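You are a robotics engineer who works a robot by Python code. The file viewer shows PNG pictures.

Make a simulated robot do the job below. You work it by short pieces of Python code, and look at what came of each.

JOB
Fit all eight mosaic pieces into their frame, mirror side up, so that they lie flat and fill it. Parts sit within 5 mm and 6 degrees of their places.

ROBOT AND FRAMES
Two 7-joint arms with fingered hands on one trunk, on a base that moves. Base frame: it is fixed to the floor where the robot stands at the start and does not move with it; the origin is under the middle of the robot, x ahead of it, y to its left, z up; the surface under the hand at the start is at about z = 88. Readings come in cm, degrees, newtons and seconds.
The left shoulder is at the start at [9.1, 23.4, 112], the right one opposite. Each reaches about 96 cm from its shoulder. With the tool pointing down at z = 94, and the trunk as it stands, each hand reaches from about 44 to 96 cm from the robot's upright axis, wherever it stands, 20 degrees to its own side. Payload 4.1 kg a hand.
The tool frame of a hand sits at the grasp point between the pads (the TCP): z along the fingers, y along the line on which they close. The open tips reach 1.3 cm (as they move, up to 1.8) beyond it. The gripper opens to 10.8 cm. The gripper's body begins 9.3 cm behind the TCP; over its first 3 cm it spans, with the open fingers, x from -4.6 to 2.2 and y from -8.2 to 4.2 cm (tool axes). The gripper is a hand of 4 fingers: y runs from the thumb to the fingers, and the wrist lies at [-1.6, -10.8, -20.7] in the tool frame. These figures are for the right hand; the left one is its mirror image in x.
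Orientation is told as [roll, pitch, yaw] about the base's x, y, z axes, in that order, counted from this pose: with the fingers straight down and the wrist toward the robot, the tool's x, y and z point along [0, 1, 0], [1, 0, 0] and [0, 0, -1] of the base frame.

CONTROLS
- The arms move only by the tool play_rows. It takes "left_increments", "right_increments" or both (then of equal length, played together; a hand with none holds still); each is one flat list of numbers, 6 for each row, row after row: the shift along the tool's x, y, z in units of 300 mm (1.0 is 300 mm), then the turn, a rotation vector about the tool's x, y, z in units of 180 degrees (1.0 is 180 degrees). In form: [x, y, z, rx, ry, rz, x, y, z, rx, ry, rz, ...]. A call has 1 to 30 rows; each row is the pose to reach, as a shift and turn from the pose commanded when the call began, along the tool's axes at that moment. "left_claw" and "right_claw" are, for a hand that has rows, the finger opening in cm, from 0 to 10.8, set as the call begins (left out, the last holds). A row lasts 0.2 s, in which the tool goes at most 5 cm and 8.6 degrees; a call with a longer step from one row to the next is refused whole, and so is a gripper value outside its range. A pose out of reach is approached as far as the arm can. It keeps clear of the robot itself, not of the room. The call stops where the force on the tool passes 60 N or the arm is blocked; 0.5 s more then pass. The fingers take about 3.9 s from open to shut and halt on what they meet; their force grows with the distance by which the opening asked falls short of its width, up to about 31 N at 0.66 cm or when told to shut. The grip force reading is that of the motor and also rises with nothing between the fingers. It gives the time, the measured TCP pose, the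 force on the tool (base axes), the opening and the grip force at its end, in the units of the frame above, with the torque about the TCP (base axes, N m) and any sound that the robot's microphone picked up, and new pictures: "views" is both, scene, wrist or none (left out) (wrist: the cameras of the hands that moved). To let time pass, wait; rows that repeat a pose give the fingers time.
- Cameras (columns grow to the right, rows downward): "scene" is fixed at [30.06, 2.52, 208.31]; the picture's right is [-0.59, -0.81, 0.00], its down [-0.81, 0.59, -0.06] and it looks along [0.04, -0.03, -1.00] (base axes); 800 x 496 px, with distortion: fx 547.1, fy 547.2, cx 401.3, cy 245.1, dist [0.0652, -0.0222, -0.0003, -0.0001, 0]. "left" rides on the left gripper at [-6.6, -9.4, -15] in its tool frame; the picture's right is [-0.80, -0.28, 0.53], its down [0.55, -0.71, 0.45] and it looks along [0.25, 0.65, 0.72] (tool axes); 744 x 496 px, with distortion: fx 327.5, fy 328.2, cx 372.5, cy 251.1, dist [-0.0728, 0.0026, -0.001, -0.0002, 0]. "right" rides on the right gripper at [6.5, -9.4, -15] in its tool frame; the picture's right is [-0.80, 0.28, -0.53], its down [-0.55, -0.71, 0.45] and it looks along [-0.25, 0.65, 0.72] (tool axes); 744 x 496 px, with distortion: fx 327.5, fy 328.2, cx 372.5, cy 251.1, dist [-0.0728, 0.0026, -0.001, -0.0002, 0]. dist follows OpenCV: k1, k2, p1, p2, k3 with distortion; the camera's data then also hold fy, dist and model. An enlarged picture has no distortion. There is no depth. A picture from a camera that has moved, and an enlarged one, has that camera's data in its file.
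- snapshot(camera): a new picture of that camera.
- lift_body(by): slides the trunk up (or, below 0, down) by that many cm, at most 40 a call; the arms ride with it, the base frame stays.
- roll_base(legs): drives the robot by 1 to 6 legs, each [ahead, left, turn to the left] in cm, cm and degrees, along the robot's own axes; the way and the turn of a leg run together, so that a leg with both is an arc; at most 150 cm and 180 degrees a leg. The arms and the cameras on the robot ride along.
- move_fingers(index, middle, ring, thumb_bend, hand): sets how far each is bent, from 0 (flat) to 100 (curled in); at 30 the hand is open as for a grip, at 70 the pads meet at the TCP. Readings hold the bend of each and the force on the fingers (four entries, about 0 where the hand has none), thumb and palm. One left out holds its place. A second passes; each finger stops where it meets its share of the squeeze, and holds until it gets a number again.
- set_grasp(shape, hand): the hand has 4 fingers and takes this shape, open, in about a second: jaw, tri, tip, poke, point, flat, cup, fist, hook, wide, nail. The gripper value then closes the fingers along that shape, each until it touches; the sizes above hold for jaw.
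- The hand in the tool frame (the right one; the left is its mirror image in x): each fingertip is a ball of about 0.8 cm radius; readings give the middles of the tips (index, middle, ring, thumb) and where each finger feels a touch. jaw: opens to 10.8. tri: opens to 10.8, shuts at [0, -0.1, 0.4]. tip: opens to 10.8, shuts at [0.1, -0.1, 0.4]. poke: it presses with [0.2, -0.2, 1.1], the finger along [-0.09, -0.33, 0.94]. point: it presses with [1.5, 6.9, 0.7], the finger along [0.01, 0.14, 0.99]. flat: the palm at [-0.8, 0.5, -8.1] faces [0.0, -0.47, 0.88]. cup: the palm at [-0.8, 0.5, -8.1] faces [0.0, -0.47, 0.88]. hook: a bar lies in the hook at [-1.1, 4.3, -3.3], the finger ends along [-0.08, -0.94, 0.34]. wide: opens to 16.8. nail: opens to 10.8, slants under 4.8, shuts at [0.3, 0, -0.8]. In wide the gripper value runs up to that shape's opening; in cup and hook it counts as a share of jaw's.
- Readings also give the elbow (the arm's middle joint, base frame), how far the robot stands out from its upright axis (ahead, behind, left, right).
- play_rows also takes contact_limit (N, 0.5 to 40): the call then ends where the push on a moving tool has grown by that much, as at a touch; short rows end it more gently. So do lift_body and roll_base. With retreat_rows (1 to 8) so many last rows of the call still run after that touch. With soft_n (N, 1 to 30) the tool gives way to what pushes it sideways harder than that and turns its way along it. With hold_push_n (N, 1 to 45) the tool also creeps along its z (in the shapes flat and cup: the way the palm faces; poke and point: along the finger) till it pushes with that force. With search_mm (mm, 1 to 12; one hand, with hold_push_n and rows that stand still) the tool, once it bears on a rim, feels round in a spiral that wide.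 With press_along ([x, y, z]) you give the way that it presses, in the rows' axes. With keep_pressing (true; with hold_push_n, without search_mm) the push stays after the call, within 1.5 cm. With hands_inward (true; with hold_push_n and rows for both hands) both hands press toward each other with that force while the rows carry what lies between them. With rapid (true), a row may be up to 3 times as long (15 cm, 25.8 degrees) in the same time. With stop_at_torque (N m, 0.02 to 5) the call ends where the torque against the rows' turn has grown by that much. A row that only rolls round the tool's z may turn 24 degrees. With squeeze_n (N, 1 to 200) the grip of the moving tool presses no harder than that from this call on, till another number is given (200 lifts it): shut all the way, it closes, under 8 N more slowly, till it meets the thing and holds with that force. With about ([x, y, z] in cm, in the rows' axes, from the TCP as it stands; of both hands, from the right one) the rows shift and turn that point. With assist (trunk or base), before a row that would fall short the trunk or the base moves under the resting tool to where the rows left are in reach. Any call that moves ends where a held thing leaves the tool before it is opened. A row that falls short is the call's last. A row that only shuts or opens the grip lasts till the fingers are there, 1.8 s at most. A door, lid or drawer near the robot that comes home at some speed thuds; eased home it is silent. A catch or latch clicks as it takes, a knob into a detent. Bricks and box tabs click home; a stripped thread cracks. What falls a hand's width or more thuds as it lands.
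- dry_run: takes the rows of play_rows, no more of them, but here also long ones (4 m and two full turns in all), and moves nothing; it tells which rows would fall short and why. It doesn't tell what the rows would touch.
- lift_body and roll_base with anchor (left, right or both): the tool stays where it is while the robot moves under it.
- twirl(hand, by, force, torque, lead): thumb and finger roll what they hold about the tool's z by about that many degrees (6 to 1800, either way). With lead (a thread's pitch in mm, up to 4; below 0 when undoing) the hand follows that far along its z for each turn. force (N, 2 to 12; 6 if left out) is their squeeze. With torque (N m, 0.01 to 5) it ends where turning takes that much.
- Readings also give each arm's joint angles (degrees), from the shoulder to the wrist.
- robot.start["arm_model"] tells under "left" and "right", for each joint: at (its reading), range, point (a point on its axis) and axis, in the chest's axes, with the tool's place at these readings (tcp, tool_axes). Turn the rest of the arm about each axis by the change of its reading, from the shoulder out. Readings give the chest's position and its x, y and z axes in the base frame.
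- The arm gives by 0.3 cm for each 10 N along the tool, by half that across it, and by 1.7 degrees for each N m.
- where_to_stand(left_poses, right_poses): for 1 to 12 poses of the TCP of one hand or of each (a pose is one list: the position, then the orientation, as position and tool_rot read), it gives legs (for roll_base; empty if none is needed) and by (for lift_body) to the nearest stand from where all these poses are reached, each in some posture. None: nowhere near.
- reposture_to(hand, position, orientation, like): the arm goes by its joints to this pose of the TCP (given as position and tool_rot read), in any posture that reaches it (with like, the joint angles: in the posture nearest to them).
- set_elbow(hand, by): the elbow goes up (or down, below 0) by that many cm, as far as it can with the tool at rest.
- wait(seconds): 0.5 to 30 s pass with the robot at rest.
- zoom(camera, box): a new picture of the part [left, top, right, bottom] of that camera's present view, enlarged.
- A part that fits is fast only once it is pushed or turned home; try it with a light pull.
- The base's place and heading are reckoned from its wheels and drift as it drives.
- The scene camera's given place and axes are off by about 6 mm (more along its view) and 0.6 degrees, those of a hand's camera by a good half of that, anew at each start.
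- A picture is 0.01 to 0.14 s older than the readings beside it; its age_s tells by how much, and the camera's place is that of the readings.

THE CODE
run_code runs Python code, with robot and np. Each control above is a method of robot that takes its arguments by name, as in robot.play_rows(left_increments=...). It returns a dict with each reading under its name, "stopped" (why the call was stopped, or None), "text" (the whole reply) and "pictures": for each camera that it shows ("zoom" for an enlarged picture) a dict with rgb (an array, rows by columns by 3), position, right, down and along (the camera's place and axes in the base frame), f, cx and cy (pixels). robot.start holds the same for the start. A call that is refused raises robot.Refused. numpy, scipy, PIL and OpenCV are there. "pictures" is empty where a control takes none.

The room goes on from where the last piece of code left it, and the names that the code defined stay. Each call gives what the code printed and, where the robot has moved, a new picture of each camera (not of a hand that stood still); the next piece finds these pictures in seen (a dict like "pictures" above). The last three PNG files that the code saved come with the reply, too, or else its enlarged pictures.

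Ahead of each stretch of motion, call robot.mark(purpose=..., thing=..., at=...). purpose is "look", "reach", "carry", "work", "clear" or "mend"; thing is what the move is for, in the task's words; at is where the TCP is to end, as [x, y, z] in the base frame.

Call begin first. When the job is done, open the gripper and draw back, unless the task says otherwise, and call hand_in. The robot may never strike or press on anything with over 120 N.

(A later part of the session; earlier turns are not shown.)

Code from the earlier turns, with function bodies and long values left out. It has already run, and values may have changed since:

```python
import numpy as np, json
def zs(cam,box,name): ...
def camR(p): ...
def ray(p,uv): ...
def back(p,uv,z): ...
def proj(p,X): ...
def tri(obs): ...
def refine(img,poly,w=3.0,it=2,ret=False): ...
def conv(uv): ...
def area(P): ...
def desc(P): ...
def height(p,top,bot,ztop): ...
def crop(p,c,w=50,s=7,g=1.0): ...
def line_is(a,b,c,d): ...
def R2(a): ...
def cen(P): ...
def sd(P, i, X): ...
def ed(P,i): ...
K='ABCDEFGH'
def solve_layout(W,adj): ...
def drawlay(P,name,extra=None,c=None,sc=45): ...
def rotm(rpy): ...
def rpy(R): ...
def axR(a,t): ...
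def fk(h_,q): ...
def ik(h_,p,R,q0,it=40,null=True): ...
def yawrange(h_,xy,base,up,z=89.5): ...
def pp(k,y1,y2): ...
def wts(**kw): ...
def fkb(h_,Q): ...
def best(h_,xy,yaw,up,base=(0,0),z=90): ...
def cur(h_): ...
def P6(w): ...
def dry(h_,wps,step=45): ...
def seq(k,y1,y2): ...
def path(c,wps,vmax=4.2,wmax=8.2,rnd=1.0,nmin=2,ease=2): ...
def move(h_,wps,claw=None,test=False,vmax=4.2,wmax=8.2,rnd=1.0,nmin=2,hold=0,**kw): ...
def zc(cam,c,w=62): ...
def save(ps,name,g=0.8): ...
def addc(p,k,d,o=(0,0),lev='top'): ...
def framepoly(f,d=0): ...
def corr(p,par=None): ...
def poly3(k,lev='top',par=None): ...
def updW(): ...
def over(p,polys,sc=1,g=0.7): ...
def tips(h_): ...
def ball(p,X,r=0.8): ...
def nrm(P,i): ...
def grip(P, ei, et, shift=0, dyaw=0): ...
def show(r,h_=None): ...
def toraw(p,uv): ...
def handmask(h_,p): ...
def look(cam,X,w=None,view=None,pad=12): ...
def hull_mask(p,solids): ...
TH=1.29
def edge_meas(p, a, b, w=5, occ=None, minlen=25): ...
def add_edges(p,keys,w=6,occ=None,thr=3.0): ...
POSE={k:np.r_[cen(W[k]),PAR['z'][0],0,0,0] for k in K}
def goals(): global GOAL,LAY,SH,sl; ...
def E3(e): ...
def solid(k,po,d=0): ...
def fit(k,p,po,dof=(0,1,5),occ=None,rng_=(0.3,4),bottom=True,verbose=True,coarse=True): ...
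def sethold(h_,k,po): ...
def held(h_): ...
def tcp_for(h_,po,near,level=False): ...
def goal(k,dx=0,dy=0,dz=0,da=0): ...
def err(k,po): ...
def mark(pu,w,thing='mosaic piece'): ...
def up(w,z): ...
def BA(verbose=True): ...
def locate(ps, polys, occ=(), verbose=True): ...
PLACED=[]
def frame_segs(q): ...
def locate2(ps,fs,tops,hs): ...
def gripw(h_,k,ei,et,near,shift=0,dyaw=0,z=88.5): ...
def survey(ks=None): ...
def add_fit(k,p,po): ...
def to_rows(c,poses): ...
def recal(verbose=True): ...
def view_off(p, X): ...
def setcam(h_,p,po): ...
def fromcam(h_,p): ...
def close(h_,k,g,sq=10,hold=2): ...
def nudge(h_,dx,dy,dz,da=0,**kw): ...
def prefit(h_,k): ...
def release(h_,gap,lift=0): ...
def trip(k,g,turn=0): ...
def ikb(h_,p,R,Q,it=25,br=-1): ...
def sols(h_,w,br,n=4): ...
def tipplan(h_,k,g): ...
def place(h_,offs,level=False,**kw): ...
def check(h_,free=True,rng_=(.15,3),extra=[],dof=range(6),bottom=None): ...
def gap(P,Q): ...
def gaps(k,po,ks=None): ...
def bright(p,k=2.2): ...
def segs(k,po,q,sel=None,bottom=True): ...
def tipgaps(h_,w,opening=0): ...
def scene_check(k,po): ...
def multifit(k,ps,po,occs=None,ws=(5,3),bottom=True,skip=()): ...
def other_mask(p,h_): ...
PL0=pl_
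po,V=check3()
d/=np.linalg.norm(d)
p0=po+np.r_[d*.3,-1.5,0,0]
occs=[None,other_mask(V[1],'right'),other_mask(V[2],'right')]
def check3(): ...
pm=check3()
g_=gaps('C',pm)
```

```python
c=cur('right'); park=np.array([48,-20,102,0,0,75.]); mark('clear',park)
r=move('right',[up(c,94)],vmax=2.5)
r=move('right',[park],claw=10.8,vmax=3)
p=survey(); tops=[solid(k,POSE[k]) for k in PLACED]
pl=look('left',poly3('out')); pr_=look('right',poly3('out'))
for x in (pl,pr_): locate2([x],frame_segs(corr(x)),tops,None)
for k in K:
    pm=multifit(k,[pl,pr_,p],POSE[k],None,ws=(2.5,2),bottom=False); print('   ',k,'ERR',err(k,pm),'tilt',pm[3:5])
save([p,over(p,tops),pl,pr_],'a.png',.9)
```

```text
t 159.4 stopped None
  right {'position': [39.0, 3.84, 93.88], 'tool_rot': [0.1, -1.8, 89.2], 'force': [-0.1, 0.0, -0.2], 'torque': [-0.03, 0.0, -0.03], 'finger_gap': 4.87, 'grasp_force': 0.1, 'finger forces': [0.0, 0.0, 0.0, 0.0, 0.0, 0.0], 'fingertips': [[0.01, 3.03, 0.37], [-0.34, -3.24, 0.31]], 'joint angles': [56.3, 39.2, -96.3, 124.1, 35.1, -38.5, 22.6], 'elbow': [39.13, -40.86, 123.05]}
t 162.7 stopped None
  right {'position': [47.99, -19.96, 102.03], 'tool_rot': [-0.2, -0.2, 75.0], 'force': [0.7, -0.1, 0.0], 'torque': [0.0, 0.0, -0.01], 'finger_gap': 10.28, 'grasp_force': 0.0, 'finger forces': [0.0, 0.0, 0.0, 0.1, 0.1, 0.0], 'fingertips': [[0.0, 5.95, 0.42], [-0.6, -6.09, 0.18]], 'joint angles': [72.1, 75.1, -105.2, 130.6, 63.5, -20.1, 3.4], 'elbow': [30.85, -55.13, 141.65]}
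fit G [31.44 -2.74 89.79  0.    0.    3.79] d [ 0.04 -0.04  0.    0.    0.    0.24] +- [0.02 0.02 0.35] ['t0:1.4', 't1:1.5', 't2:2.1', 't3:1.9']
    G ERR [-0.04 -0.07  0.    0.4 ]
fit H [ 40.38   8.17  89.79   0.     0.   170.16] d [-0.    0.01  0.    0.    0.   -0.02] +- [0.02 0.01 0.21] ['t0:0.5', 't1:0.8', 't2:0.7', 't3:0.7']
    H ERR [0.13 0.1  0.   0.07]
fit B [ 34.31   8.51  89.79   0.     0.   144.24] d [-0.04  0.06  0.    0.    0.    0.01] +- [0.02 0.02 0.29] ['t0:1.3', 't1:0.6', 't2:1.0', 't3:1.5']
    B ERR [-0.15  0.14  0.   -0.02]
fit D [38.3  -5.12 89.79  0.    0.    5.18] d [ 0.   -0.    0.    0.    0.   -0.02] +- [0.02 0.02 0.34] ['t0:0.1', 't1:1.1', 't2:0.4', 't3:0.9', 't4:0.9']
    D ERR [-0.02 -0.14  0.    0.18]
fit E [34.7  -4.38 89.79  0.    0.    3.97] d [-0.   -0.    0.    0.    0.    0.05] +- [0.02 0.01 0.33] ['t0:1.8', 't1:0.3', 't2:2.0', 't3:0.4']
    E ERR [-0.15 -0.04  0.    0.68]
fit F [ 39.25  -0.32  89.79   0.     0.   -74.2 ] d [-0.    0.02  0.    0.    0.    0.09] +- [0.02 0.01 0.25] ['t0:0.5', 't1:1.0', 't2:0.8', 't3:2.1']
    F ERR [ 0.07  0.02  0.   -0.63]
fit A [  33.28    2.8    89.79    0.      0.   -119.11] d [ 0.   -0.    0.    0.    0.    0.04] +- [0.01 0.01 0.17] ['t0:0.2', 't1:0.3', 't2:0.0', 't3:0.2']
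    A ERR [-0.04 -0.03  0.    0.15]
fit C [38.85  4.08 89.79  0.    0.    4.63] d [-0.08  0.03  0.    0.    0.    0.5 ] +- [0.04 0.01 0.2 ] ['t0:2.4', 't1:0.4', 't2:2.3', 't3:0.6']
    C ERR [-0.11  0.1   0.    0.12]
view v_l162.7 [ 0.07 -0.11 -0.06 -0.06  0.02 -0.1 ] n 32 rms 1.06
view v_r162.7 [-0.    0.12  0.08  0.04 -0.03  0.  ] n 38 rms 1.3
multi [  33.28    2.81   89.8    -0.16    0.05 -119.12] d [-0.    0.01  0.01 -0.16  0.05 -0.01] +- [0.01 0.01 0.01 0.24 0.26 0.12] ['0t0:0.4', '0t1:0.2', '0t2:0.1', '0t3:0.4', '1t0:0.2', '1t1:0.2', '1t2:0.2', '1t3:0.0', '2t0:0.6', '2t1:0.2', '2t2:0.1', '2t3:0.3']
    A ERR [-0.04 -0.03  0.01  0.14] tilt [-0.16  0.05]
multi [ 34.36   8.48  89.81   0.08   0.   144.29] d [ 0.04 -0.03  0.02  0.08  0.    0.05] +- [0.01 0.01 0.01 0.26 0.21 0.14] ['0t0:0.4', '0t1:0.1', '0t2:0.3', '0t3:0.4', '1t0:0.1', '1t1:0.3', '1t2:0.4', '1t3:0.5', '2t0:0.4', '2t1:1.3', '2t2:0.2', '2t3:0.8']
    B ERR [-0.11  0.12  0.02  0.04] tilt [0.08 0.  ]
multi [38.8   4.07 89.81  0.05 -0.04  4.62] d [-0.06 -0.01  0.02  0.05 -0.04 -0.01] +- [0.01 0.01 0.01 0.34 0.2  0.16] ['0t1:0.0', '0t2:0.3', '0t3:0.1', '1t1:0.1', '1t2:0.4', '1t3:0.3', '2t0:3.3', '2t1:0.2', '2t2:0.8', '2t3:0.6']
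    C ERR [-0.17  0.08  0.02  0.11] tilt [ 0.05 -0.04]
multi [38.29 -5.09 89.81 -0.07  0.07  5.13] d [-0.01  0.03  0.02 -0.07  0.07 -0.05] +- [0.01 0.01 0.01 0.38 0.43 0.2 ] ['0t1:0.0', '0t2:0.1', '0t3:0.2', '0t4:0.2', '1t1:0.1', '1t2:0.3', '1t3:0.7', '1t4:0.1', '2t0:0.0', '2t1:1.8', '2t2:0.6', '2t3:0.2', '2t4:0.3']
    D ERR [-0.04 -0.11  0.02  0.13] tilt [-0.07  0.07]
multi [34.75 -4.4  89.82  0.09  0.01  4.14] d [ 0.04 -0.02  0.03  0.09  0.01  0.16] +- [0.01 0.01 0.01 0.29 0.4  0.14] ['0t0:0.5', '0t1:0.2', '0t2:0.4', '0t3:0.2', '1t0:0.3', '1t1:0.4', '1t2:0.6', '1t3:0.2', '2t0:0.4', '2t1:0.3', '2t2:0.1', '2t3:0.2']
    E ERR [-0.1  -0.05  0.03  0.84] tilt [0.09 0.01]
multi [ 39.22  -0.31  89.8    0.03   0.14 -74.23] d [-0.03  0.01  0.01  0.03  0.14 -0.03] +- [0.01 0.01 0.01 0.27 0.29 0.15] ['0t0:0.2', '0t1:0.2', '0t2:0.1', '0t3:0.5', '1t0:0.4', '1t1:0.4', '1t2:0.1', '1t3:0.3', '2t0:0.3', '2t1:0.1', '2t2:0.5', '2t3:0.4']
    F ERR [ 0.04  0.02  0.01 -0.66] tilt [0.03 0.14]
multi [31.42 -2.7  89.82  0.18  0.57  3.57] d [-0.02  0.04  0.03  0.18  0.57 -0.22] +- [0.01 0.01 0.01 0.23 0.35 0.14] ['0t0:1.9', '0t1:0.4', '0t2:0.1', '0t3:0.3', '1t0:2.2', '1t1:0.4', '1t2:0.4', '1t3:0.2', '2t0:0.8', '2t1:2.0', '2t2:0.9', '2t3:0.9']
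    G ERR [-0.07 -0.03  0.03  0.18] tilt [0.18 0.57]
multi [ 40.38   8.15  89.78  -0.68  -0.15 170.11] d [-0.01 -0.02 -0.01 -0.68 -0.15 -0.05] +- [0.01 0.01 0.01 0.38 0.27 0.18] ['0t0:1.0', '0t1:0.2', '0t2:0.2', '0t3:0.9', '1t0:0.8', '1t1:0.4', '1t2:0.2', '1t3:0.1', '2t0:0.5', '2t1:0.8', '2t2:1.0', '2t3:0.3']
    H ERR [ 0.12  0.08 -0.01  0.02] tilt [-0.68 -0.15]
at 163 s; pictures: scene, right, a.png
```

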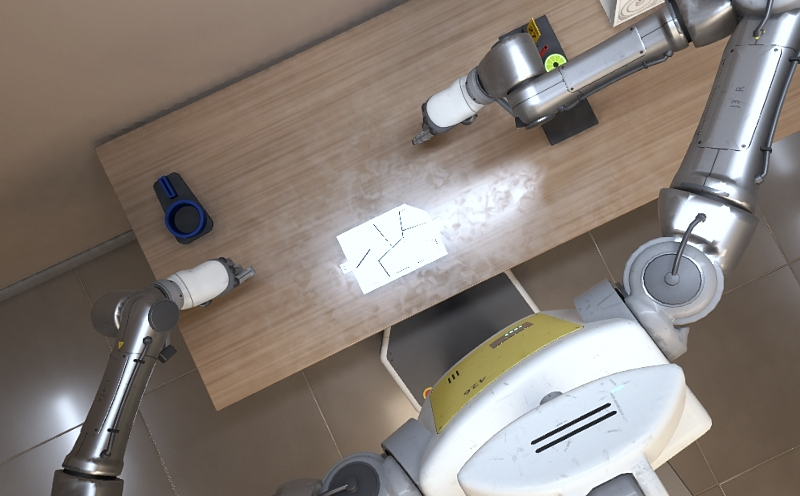

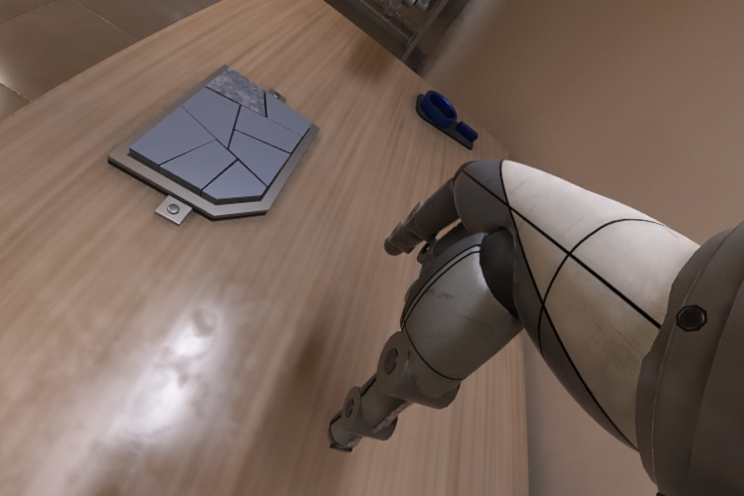

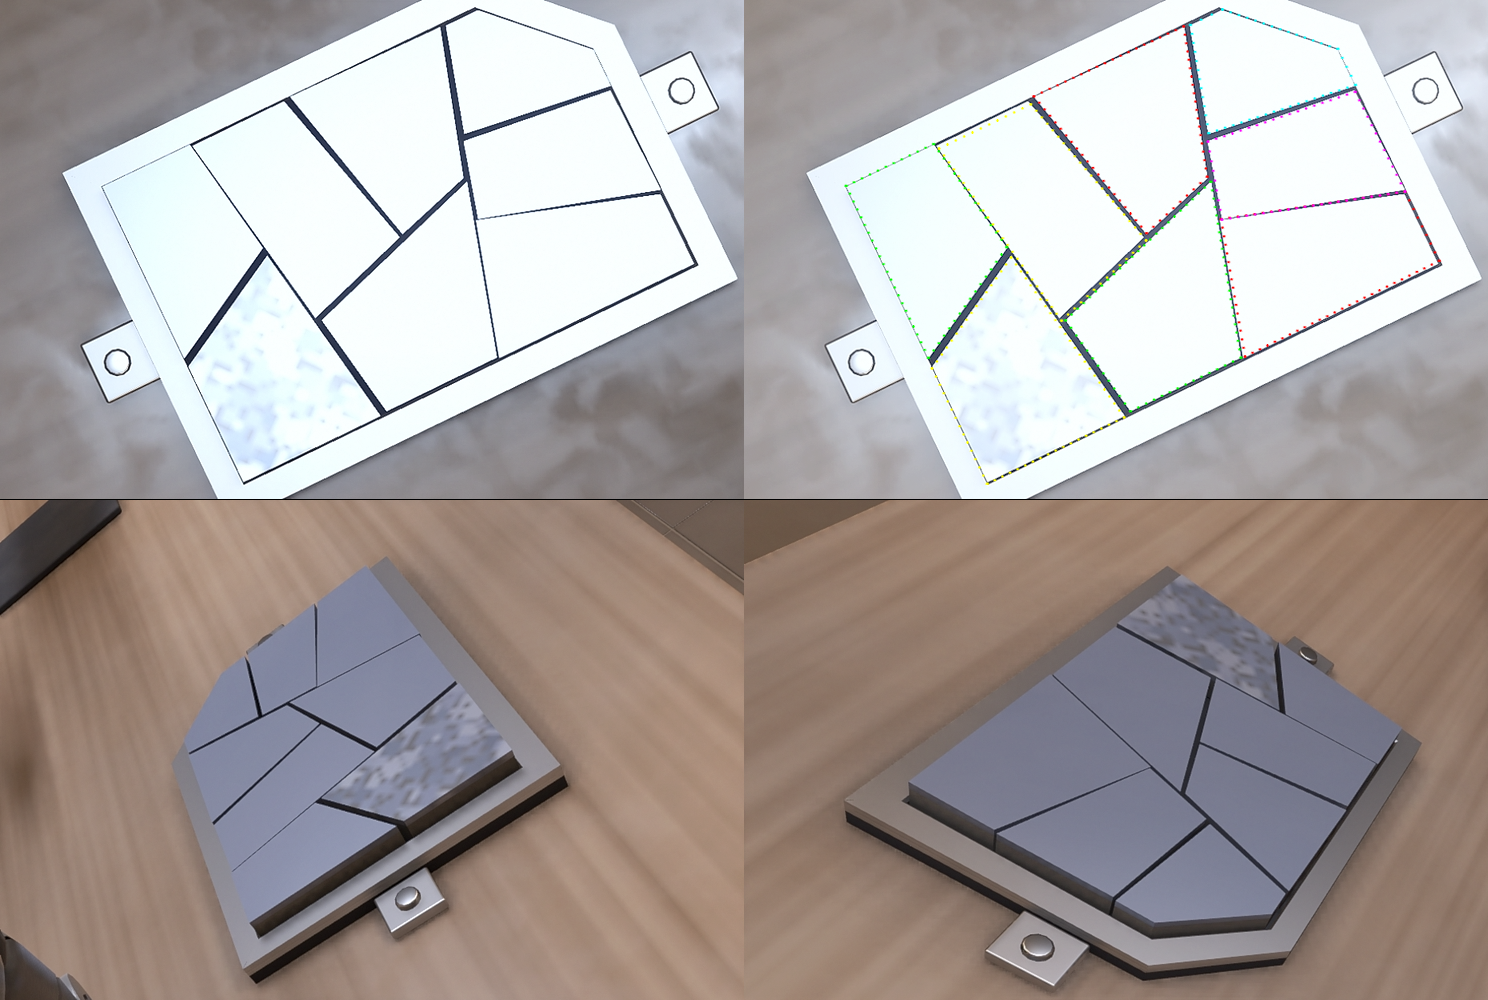

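Request:
hand_in()

```text
Handed in.
```

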